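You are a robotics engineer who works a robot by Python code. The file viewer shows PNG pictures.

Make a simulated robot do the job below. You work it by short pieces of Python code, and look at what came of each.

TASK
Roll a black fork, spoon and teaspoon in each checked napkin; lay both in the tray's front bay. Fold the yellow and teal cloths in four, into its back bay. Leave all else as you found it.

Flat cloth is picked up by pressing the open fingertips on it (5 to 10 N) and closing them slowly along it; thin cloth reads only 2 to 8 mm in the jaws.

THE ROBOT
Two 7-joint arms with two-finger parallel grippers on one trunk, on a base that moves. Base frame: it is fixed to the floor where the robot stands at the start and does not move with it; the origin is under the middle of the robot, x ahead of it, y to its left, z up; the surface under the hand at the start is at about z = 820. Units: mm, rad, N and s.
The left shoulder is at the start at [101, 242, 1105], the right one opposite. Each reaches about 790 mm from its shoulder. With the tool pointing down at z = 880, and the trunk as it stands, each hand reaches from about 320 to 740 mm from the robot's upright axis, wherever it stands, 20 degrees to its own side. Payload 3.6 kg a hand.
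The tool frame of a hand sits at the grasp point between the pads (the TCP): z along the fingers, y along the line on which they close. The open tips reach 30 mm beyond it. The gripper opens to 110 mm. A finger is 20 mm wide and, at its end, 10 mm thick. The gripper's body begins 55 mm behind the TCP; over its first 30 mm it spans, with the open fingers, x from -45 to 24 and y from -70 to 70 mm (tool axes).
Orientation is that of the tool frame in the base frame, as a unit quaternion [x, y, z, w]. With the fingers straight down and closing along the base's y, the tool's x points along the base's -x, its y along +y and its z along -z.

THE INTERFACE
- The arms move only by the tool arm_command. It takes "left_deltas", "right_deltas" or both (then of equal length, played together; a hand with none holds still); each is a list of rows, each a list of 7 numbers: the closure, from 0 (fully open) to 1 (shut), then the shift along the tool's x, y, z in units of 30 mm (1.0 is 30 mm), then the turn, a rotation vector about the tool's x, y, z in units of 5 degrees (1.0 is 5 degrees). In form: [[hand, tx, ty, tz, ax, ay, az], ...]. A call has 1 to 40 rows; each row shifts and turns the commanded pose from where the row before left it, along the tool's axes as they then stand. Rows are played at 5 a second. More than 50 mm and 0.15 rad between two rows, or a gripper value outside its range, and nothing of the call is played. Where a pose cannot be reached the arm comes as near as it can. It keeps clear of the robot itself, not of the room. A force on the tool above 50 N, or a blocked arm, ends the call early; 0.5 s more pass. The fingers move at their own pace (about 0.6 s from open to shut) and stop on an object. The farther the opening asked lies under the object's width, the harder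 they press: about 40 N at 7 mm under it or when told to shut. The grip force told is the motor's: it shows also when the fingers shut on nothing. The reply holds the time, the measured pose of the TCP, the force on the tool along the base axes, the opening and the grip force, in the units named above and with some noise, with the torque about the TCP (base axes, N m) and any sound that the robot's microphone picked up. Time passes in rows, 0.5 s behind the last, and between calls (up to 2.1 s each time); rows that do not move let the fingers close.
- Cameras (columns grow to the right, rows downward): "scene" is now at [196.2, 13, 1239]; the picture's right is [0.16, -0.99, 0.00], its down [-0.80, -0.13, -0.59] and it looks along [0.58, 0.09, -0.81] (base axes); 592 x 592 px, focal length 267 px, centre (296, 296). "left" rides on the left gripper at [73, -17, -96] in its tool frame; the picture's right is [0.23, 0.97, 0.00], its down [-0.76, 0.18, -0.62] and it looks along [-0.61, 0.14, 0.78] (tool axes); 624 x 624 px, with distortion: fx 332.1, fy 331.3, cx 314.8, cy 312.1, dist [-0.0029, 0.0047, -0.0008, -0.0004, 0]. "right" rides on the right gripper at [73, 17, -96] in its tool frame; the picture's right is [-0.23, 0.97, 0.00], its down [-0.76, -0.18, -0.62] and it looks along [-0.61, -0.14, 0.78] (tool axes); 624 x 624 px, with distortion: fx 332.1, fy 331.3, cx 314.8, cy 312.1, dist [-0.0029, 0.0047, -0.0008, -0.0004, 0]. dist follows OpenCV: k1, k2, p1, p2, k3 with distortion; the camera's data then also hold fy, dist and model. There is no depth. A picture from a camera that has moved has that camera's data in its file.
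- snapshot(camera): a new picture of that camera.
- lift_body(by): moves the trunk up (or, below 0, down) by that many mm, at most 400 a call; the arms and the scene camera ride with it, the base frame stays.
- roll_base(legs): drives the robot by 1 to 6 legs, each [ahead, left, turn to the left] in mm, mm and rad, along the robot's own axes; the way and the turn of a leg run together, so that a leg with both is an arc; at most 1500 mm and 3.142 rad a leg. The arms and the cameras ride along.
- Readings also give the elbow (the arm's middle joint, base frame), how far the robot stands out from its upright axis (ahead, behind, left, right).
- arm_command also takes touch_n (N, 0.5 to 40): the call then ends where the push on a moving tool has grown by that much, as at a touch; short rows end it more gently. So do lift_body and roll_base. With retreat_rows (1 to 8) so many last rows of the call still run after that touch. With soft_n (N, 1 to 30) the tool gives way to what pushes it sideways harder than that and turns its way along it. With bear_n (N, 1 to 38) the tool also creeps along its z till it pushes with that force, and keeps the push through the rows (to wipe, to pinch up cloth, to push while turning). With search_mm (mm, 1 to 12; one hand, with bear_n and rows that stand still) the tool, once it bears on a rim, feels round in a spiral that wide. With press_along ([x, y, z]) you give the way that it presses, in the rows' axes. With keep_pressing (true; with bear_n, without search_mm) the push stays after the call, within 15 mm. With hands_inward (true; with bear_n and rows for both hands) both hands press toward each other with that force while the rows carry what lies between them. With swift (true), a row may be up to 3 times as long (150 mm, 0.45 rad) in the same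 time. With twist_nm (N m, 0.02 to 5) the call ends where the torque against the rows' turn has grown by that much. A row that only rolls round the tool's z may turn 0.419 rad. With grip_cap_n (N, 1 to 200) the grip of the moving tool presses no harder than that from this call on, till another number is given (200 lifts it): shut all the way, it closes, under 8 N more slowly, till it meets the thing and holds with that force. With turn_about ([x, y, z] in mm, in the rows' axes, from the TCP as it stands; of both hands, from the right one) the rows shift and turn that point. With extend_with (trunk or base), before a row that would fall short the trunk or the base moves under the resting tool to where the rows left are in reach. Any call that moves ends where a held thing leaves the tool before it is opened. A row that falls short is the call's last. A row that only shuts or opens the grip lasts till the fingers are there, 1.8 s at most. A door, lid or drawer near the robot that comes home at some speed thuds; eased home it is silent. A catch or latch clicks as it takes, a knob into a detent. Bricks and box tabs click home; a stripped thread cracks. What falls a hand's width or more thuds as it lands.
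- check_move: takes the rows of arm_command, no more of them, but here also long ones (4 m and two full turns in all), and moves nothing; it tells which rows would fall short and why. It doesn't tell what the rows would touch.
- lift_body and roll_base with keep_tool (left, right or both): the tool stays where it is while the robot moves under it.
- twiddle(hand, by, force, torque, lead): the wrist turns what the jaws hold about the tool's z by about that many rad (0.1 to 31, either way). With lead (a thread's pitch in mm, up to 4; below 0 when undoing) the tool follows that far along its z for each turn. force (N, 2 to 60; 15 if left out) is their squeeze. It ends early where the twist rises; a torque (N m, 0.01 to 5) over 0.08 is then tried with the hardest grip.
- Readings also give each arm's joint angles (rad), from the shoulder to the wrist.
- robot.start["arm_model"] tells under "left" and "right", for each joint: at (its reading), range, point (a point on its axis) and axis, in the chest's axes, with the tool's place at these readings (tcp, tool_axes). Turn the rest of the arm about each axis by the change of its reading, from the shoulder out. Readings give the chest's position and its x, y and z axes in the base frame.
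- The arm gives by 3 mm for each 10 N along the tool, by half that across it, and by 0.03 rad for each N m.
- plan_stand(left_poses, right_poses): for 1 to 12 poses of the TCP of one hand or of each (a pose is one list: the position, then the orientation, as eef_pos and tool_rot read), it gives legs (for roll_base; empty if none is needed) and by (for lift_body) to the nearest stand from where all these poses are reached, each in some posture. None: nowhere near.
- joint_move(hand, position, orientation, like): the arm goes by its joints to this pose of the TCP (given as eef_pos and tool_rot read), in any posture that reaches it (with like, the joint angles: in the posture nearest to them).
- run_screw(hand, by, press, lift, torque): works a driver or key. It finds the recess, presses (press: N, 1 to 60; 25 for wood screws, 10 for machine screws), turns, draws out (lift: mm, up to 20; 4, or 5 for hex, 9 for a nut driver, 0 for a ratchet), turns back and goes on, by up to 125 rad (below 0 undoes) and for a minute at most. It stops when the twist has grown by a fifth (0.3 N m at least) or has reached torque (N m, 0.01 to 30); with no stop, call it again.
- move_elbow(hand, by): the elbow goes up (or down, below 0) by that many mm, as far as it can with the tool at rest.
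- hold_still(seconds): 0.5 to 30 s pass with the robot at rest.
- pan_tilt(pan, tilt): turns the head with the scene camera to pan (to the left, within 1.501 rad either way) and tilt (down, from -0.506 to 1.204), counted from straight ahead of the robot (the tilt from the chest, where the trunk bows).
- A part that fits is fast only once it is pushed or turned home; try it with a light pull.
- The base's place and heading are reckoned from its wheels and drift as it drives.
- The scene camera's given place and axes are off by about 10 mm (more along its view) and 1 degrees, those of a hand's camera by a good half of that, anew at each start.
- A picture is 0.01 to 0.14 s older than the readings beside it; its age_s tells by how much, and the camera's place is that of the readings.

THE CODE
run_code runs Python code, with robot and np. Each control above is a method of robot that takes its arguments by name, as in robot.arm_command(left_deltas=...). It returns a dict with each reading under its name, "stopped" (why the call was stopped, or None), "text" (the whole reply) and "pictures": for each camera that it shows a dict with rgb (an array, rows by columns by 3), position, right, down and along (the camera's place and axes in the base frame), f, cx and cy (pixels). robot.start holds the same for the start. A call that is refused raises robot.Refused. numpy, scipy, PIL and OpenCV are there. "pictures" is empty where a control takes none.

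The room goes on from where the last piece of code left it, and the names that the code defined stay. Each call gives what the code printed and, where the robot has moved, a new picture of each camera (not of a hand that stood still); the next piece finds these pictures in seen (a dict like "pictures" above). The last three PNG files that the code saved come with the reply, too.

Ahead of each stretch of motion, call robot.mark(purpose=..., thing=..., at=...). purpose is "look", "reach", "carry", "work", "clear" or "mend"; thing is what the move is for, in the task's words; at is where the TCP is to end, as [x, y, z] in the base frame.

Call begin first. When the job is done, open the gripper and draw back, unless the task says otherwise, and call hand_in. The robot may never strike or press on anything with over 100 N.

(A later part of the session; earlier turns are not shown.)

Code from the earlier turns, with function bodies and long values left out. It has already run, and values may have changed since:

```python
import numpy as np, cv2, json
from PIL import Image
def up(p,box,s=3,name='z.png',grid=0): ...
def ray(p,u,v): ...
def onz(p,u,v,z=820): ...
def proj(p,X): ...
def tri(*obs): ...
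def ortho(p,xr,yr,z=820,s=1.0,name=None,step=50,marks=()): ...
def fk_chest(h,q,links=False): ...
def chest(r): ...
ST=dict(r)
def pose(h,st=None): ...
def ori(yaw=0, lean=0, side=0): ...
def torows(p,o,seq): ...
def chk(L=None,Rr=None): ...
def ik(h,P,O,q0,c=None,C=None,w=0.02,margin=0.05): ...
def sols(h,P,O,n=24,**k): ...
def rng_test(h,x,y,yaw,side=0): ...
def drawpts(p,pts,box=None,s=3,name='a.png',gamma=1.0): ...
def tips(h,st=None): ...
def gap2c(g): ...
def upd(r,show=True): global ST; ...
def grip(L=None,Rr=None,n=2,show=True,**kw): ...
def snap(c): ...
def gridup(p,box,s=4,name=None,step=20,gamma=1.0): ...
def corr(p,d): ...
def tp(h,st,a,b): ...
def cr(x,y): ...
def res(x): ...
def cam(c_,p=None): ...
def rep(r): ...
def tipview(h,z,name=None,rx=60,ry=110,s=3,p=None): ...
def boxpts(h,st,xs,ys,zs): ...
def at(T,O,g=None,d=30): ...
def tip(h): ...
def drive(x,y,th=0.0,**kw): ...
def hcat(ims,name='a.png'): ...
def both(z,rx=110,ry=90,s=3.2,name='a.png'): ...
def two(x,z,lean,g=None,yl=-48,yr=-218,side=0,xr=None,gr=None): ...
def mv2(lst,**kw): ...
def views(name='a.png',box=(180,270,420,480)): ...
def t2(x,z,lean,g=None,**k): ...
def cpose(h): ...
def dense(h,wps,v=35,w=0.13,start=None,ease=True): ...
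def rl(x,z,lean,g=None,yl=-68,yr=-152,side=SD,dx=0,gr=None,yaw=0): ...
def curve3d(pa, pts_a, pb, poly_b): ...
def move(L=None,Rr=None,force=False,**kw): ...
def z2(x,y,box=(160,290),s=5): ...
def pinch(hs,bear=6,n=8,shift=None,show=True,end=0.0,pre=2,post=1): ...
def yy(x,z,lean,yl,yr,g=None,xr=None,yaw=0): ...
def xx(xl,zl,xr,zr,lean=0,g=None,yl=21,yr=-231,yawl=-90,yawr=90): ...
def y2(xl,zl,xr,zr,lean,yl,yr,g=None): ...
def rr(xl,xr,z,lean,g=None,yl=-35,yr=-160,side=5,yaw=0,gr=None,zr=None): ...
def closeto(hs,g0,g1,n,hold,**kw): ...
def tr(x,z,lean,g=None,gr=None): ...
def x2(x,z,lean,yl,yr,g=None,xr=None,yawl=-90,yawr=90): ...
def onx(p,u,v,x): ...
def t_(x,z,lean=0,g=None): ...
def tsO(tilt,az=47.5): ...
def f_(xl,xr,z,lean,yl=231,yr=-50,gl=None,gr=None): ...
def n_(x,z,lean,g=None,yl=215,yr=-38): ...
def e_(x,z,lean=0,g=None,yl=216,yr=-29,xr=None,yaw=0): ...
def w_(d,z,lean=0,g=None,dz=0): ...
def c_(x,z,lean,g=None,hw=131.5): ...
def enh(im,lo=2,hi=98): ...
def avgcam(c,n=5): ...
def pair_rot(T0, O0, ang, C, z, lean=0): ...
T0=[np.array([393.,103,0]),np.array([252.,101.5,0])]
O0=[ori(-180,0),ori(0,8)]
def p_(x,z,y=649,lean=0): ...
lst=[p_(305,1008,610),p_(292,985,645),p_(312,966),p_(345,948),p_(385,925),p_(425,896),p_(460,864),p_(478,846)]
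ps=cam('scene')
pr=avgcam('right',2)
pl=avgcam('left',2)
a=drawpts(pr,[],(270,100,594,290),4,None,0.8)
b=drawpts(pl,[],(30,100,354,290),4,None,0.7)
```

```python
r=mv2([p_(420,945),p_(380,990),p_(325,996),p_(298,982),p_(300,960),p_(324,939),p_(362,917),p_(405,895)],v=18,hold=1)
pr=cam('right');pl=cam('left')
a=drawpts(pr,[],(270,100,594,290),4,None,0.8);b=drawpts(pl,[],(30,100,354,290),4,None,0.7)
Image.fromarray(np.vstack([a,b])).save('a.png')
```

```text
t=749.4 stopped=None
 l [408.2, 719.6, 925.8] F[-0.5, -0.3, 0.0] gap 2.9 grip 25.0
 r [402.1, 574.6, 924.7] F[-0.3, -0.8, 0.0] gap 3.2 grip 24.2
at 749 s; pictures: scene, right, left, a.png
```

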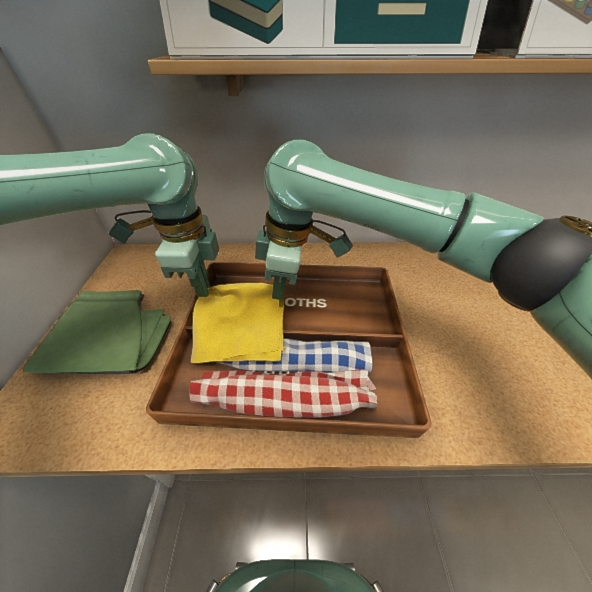

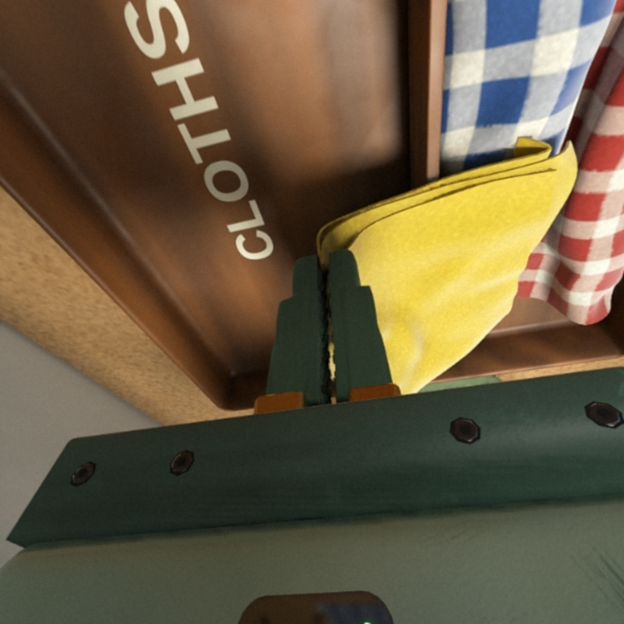

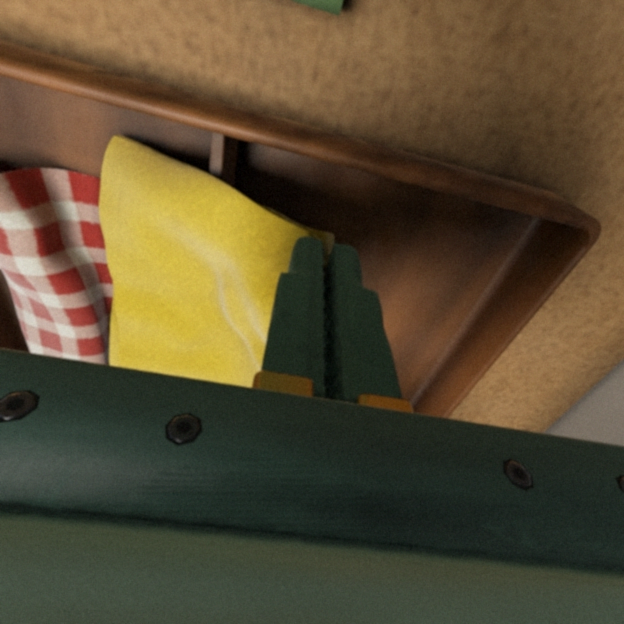

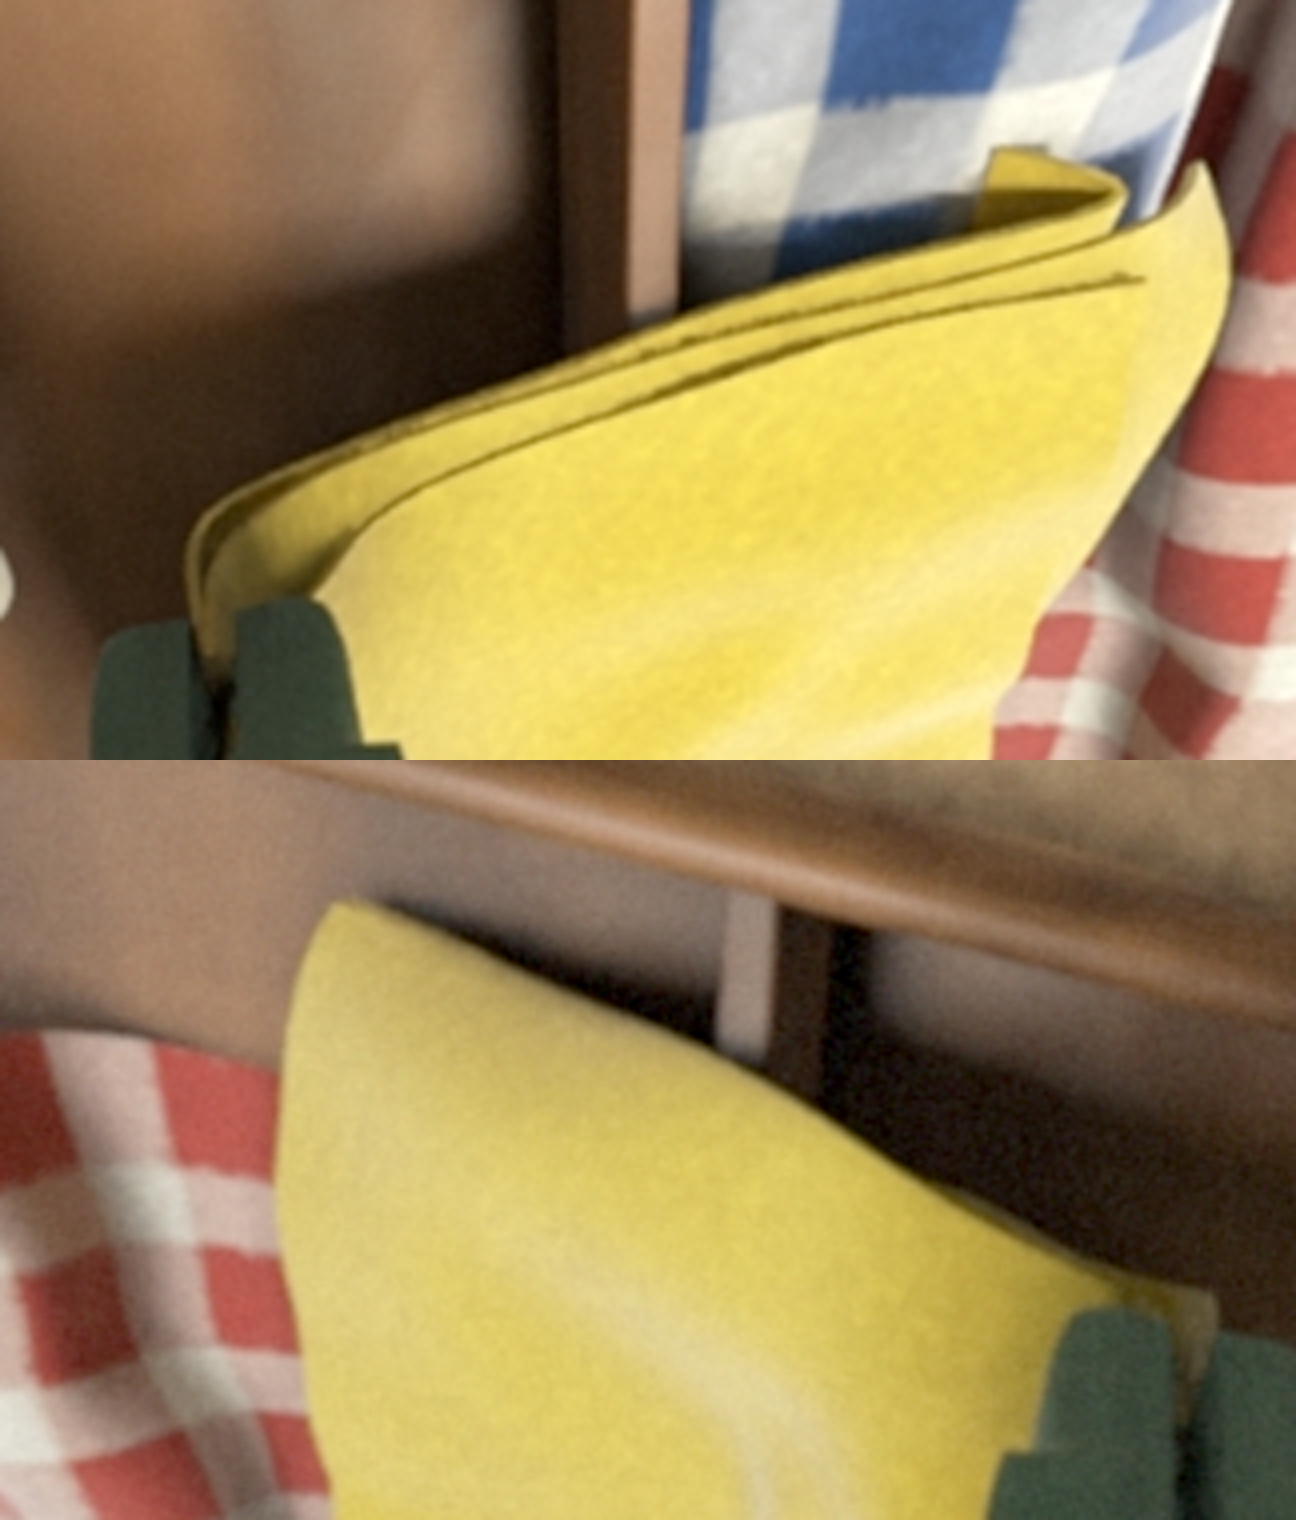

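```python
robot.mark(purpose='carry',thing='yellow cloth',at=[485,650,865])
r=mv2([p_(445,871),p_(470,852),p_(484,840)],v=12,hold=1)
pr=cam('right');pl=cam('left')
a=drawpts(pr,[],(300,110,624,300),4,None,0.8);b=drawpts(pl,[],(0,110,324,300),4,None,0.7)
Image.fromarray(np.vstack([a,b])).save('a.png')
```

```text
t=751.6 stopped=None
 l [486.4, 718.9, 869.9] F[-0.8, -0.4, 0.8] gap 2.9 grip 24.3
 r [481.1, 573.7, 869.0] F[-0.2, -0.8, 0.0] gap 3.2 grip 24.2
at 752 s; pictures: scene, right, left, a.png
```

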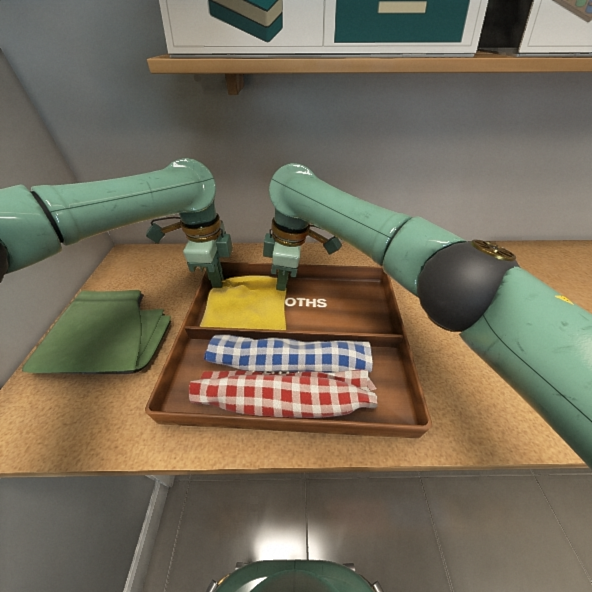

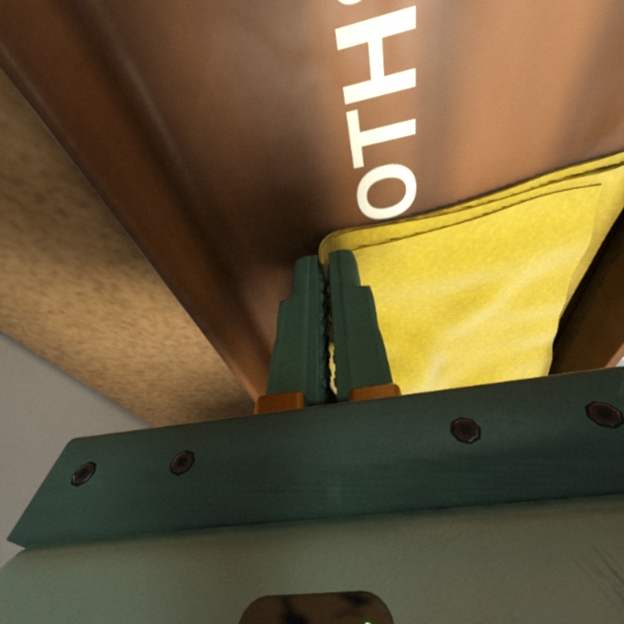

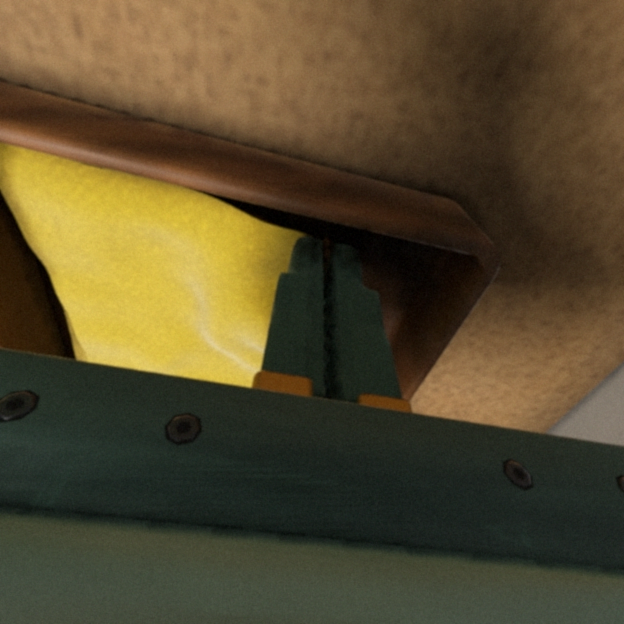

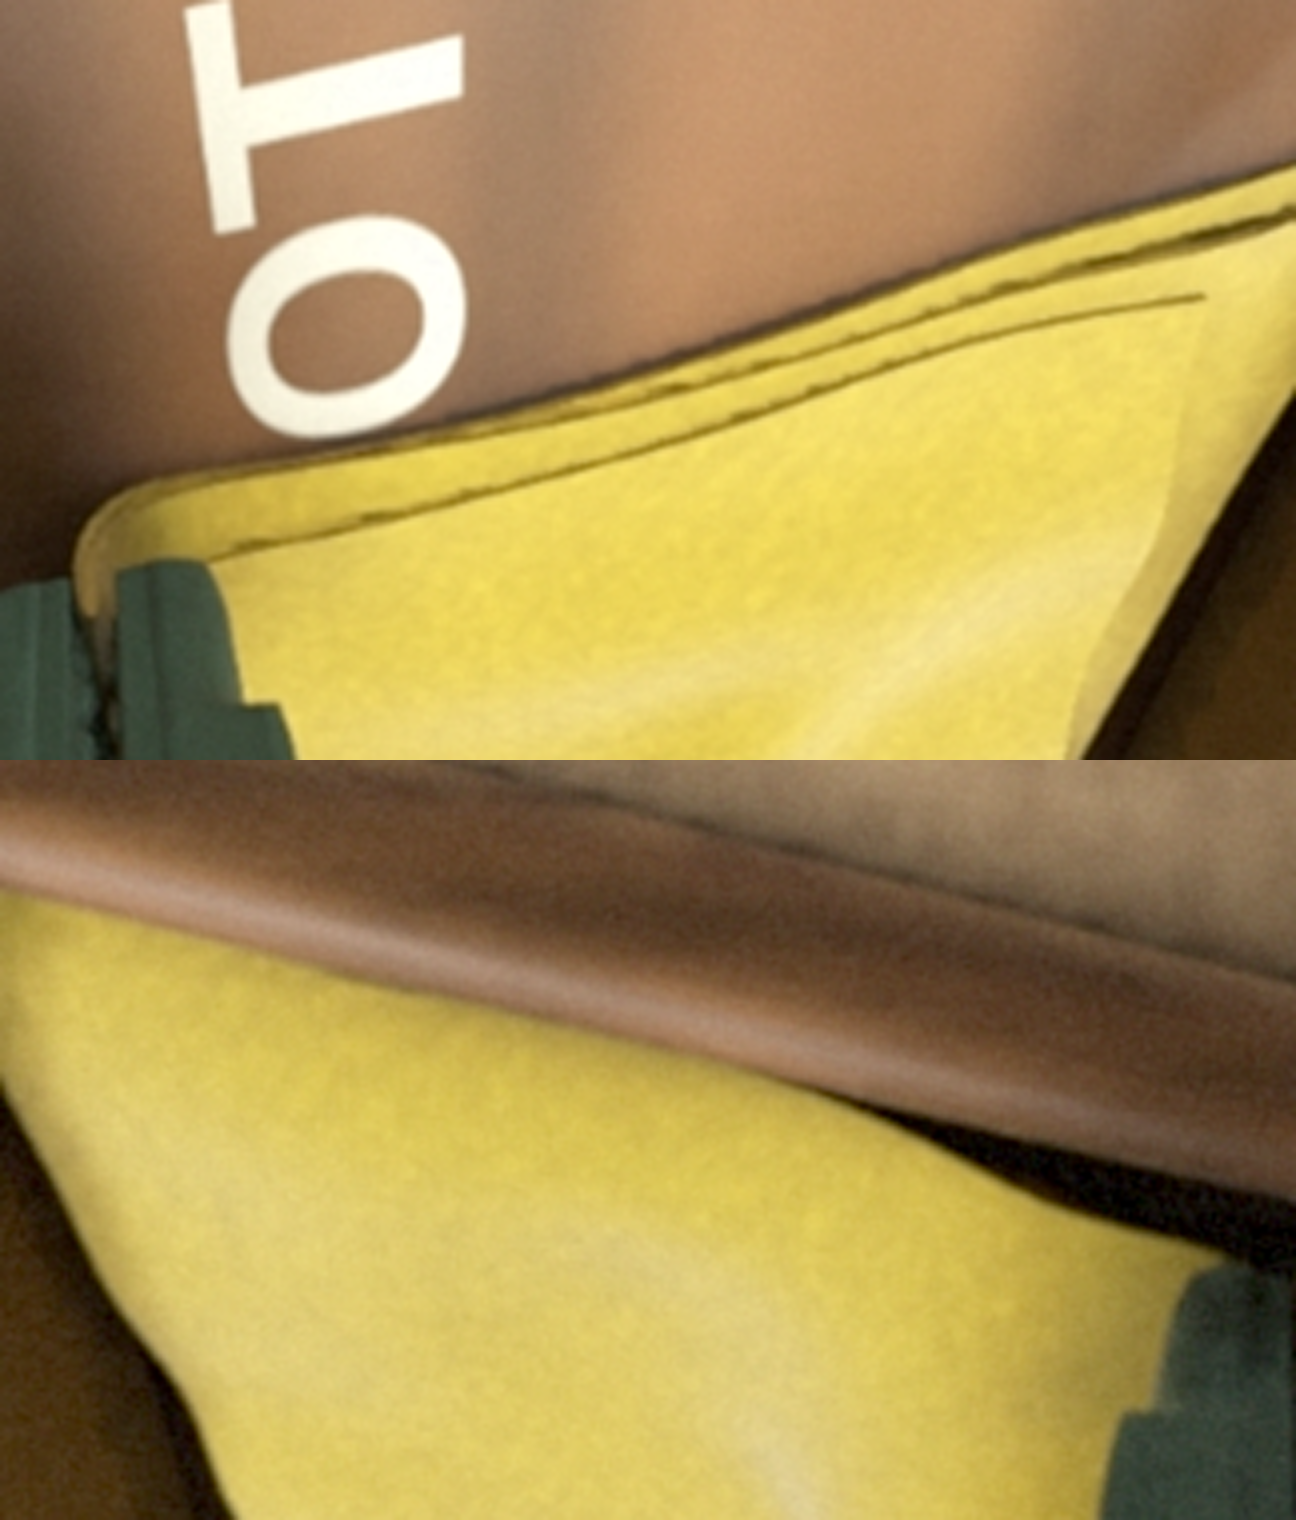

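```python
def pg(x,z,lean,g,y=649):
    a,b=p_(x,z,y,lean);return (a[0],a[1],g),(b[0],b[1],g)
mv2([p_(490,834,649,2)],v=6,show=False)
robot.mark(purpose='clear',thing='yellow cloth',at=[430,640,950])
grip(14,14,n=3,show=False)
mv2([pg(501,835,5,14),pg(511,846,9,14),pg(512,872,10,22),pg(470,905,6,40,645),pg(420,925,2,44,640)],v=15,hold=1)
pr=cam('right');pl=cam('left');ps=cam('scene')
hcat([drawpts(pl,[],(100,60,560,420),1.8,None,0.7),drawpts(pr,[],(100,60,560,420),1.8,None,0.8)],'b.png')
up(ps,(150,240,410,400),5,'c.png')
```

```text
t=761.4 stopped=None
 l [422.4, 710.4, 955.1] F[-0.3, -0.2, 0.0] gap 42.9 grip 0.1
 r [414.5, 566.2, 954.7] F[0.0, -0.8, -0.2] gap 42.9 grip 0.1
at 761 s; pictures: scene, right, left, b.png, c.png
```

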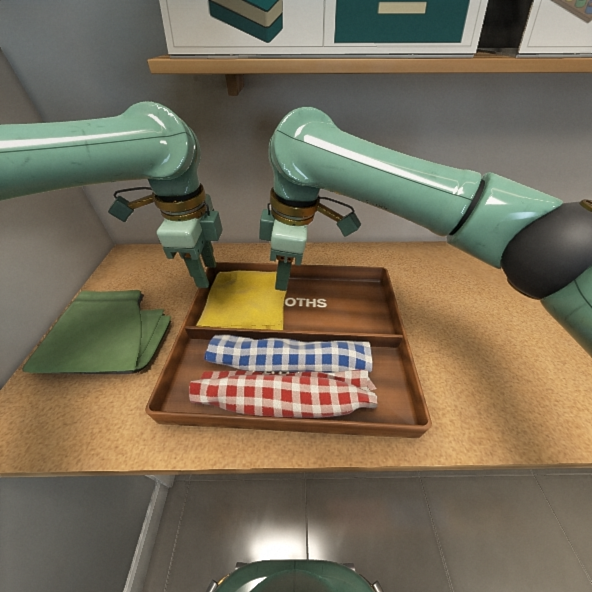

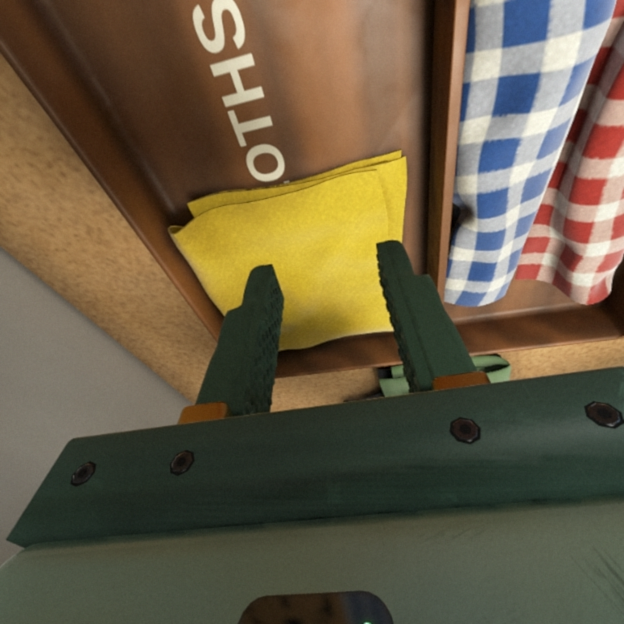

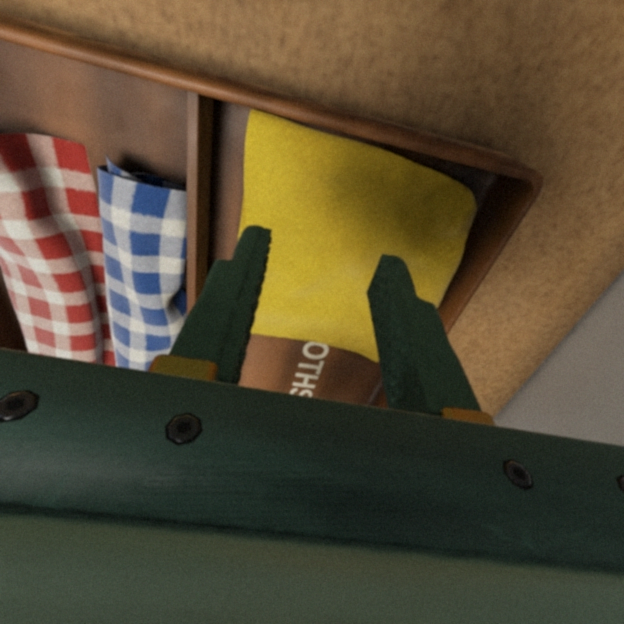

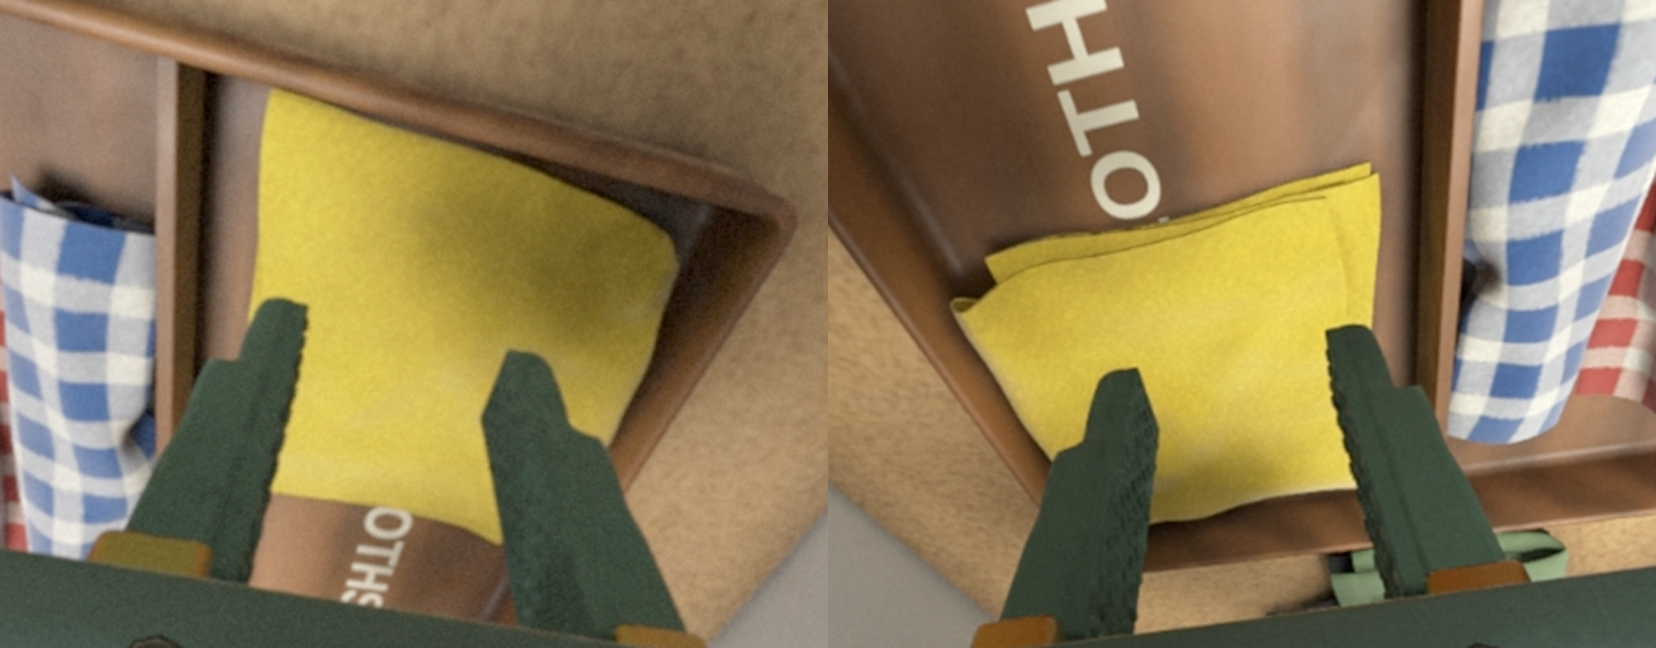

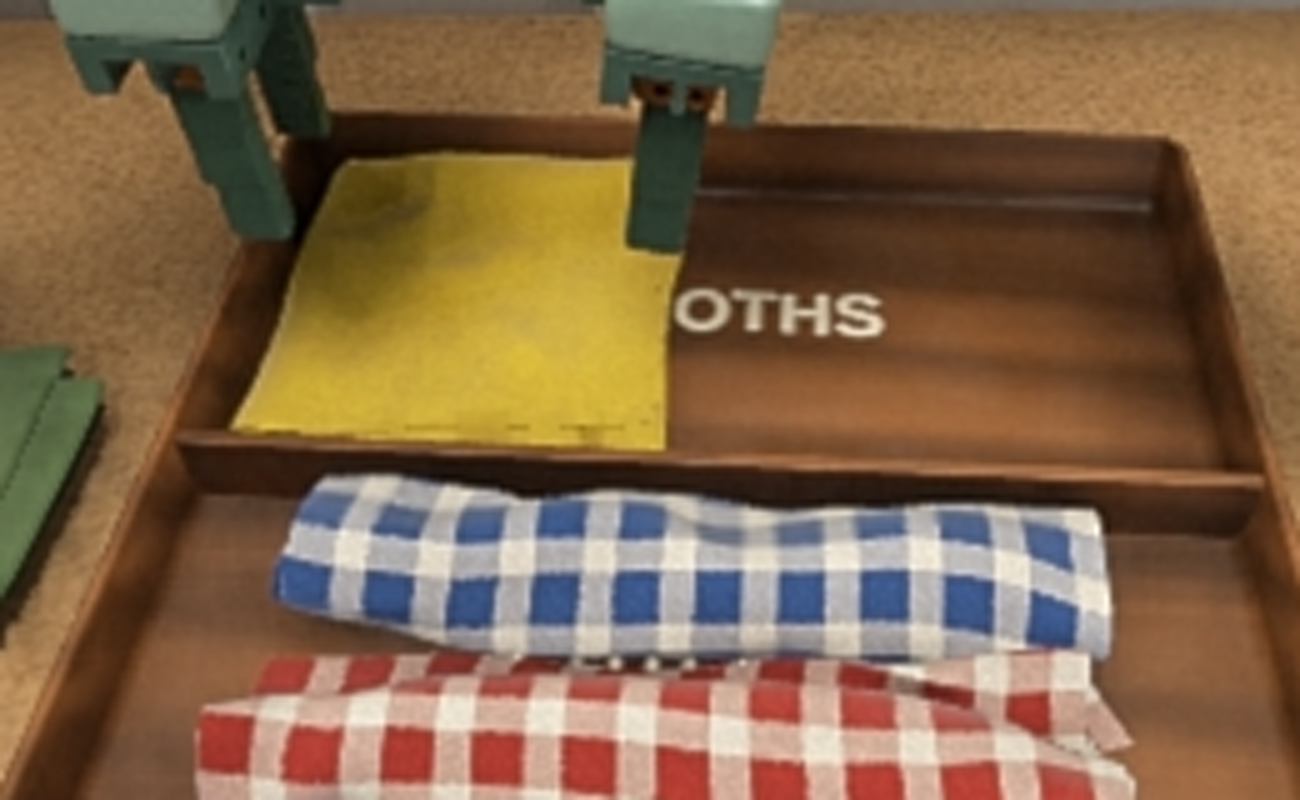

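```python
pr=avgcam('right',4);pl=avgcam('left',4)
hcat([drawpts(pr,[],(420,130,560,320),5,None,0.55),drawpts(pl,[],(80,150,220,340),5,None,0.55)],'a.png')
a=ortho(pr,(340,550),(530,770),828,3,None,step=20);b=ortho(pl,(340,550),(530,770),828,3,None,step=20);hcat([a,b],'b.png')
print(tri((pr,457,213),(pl,183,306)))
```

```text
(array([340.6, 611.7, 842.8]), [0.5, 0.5])
at 761 s; pictures: a.png, b.png
```

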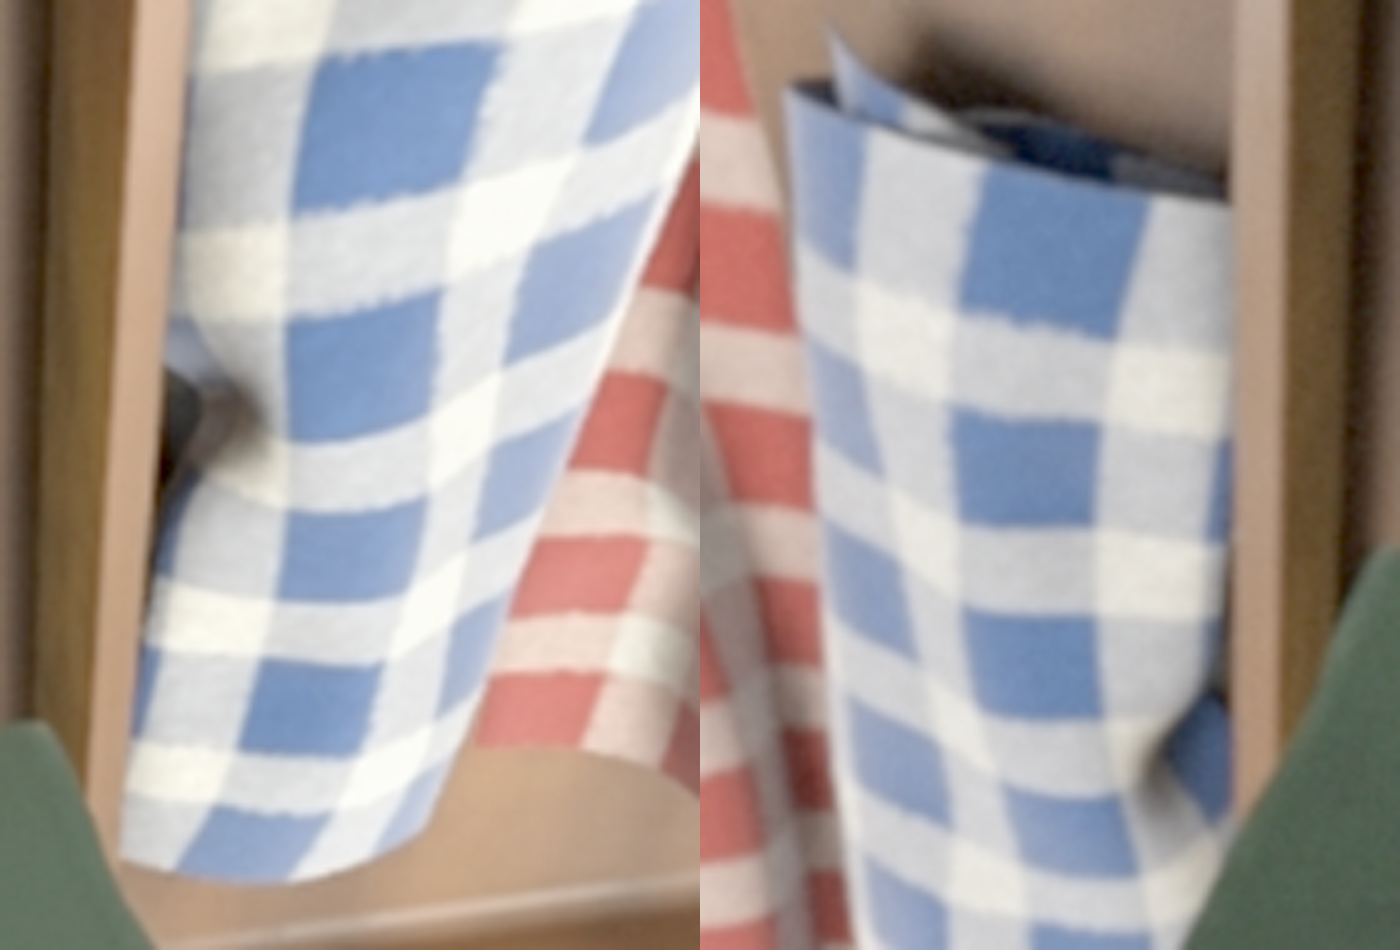

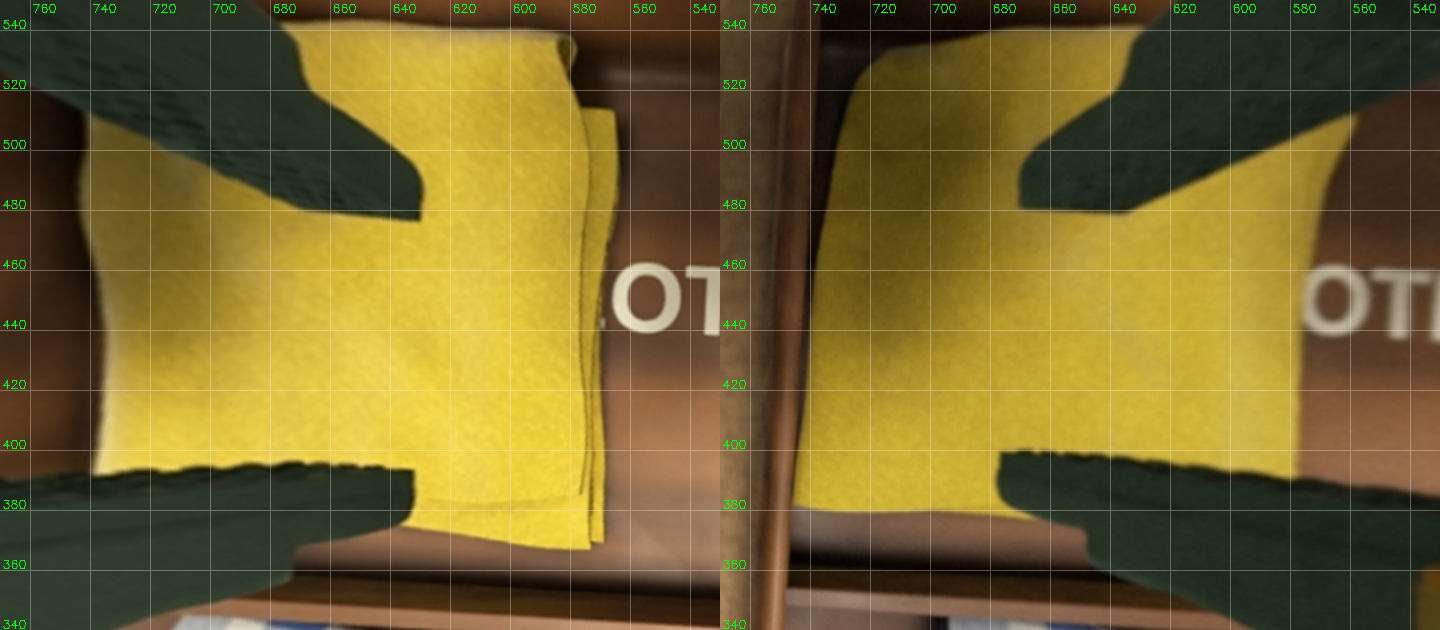

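```python
robot.mark(purpose='reach',thing='teal cloth',at=[440,-400,955])
r=drive(-135,-452,0.0)
ps=avgcam('scene',3);pl=cam('left');pr=cam('right')
hcat([drawpts(pl,[],(150,100,600,420),2,None,0.6),drawpts(pr,[],(30,60,480,380),2,None,0.6)],'b.png')
print(tip('left'),tip('right'))
```

```text
t=766.6 stopped=None
 l [437.4, -267.8, 955.3] F[-0.2, -0.3, -0.3] gap 42.9 grip 0.1
 r [430.4, -412.3, 954.9] F[-0.1, -0.8, 0.1] gap 42.9 grip 0.0
[-140.6, -420.2, -0.007]
[ 438.58767893 -267.83109987  925.32353504] [ 431.81810797 -408.14610816  925.2228345 ]
at 767 s; pictures: scene, right, left, b.png
```

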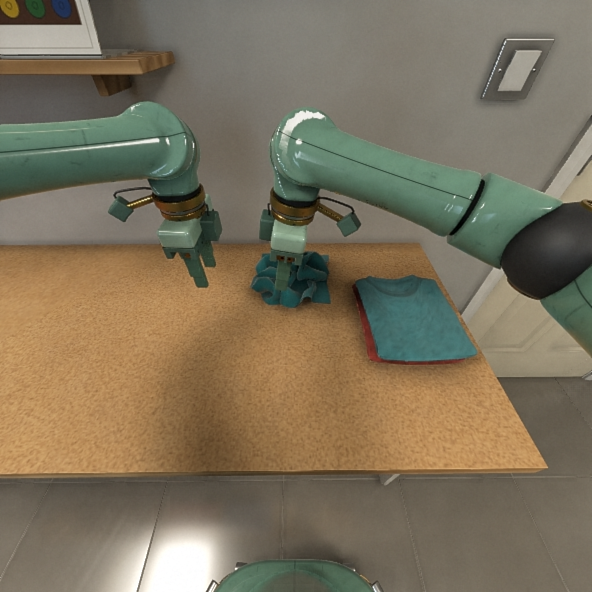

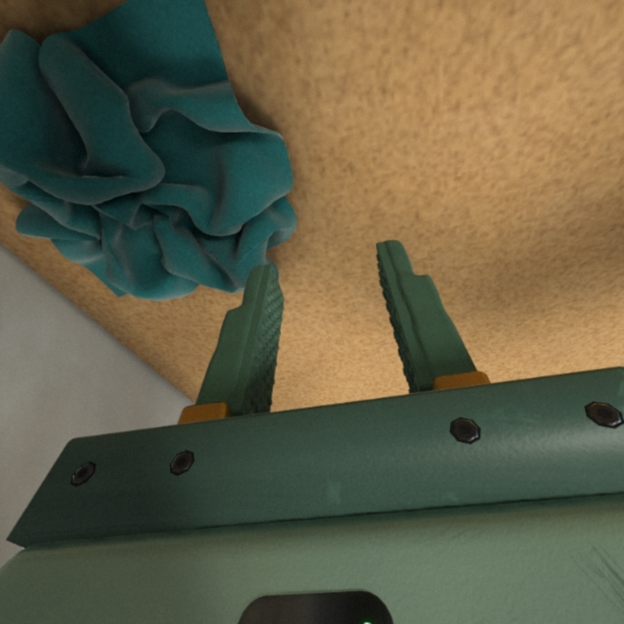

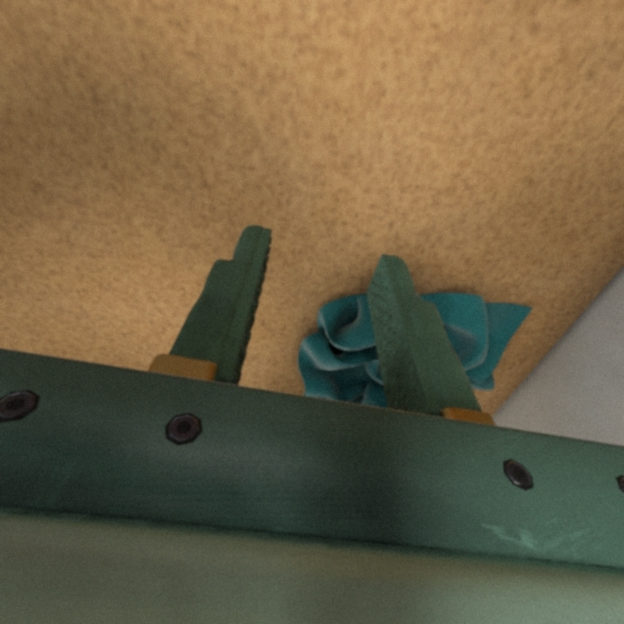

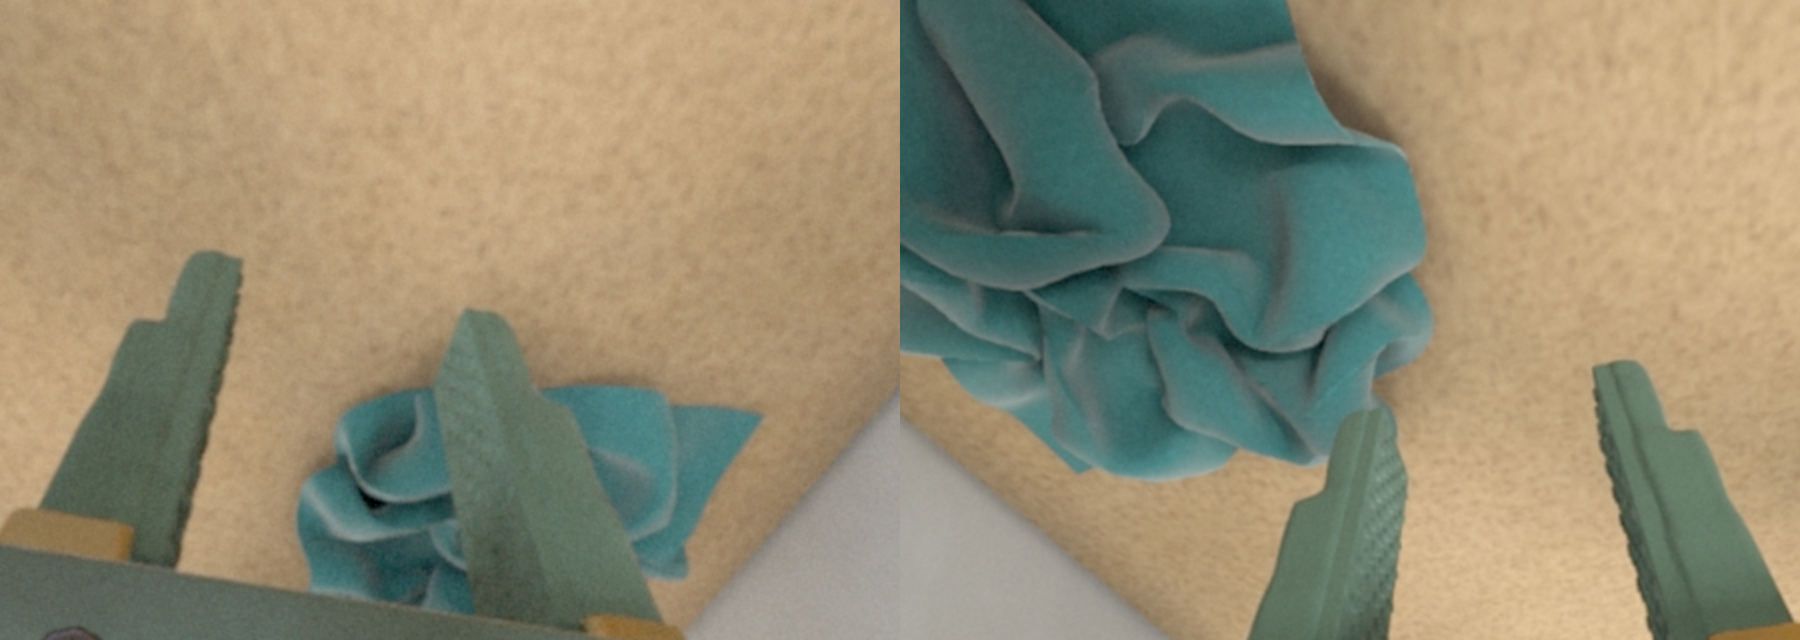

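```python
pl=avgcam('left',3);pr=avgcam('right',3)
a=gridup(ps,(240,240,345,315),10,None,step=10,gamma=0.6);Image.fromarray(a).save('a.png')
hcat([gridup(pl,(285,275,400,410),6,None,step=20,gamma=0.6),gridup(pr,(190,175,310,310),6,None,step=20,gamma=0.6)],'b.png')
PT1=(ps,pl,pr)
```

```text
at 767 s; pictures: a.png, b.png
```

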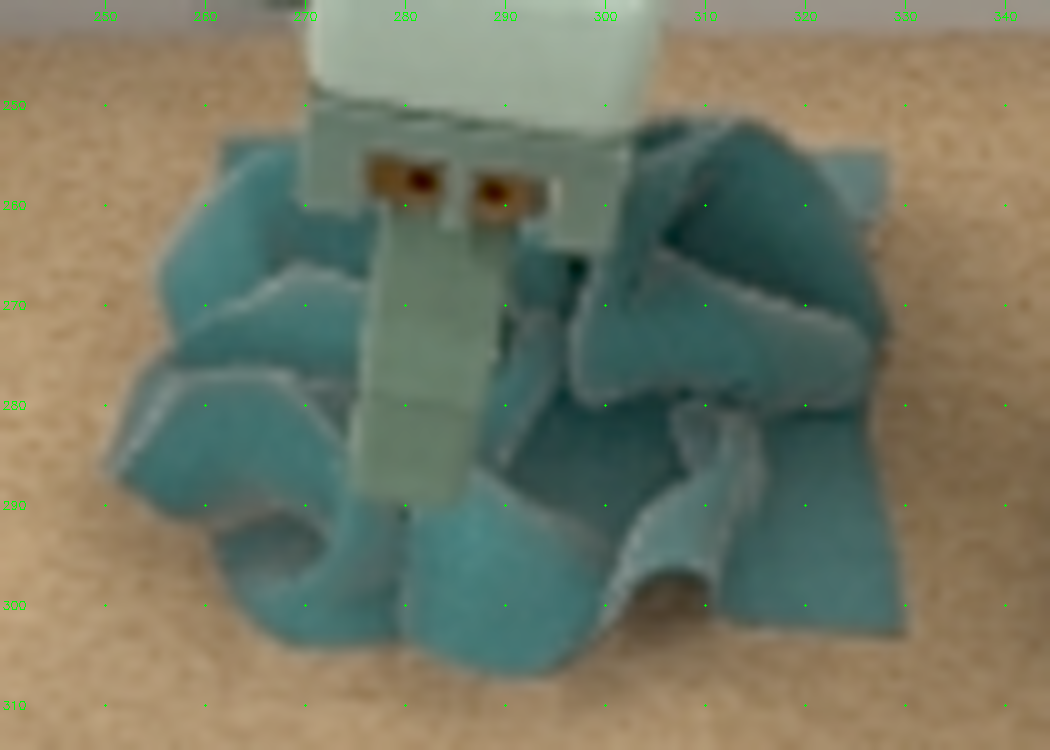

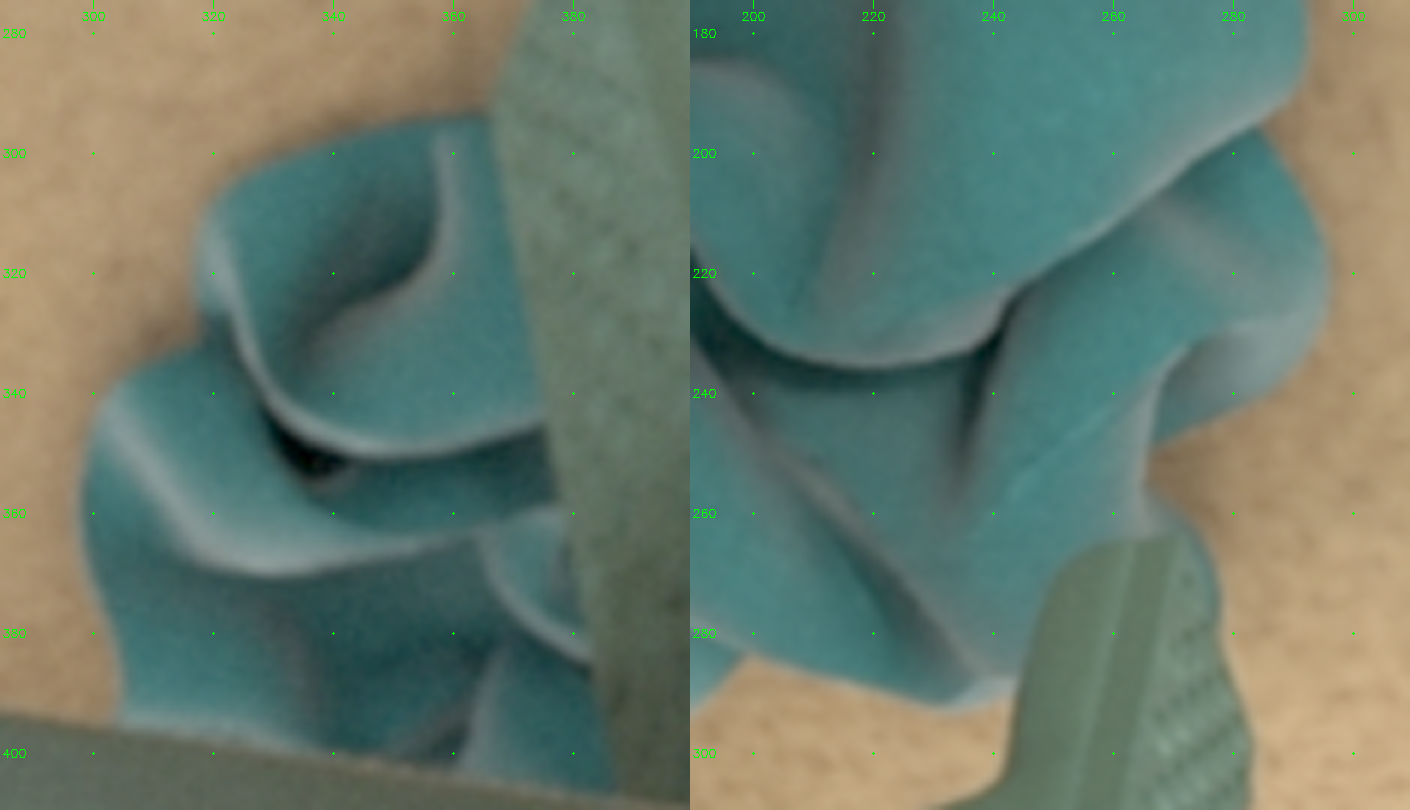

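```python
print(onz(ps,330,303,820),onz(ps,328,255,820),onz(ps,311,302,820),onz(ps,326,281,820))
robot.mark(purpose='reach',thing='teal cloth',at=[472,-476,895])
L=[at([425,-330,922],ori(-60,0),40),at([445,-430,905],ori(-15,0),38),at([470,-474,872],ori(0,0),38)]
Rr=[at([400,-530,935],ori(100,0),40),at([370,-650,945],ori(115,0),40),at([365,-690,945],ori(125,0),38)]
r=move(L,Rr,v=28,w=0.14,hold=1)
tipview('left',821,'a.png',rx=90,ry=90,s=5);print(ST['left_elbow'],ST['right_elbow'])
```

```text
[ 467.33182987 -506.9890908   820.        ] [ 640.07062983 -517.61006724  820.        ] [ 470.53414972 -465.40319365  820.        ] [ 538.62373763 -504.02908663  820.        ]
t=770.0 stopped=None
 l [469.6, -474.9, 901.6] F[-0.2, -0.1, 0.1] gap 40.0 grip 0.1
 r [364.4, -690.1, 975.3] F[0.0, -0.3, 0.0] gap 37.1 grip 0.1
[261.9, -277.0, 1128.0] [172.1, -895.8, 1098.2]
at 770 s; pictures: scene, right, left, a.png
```

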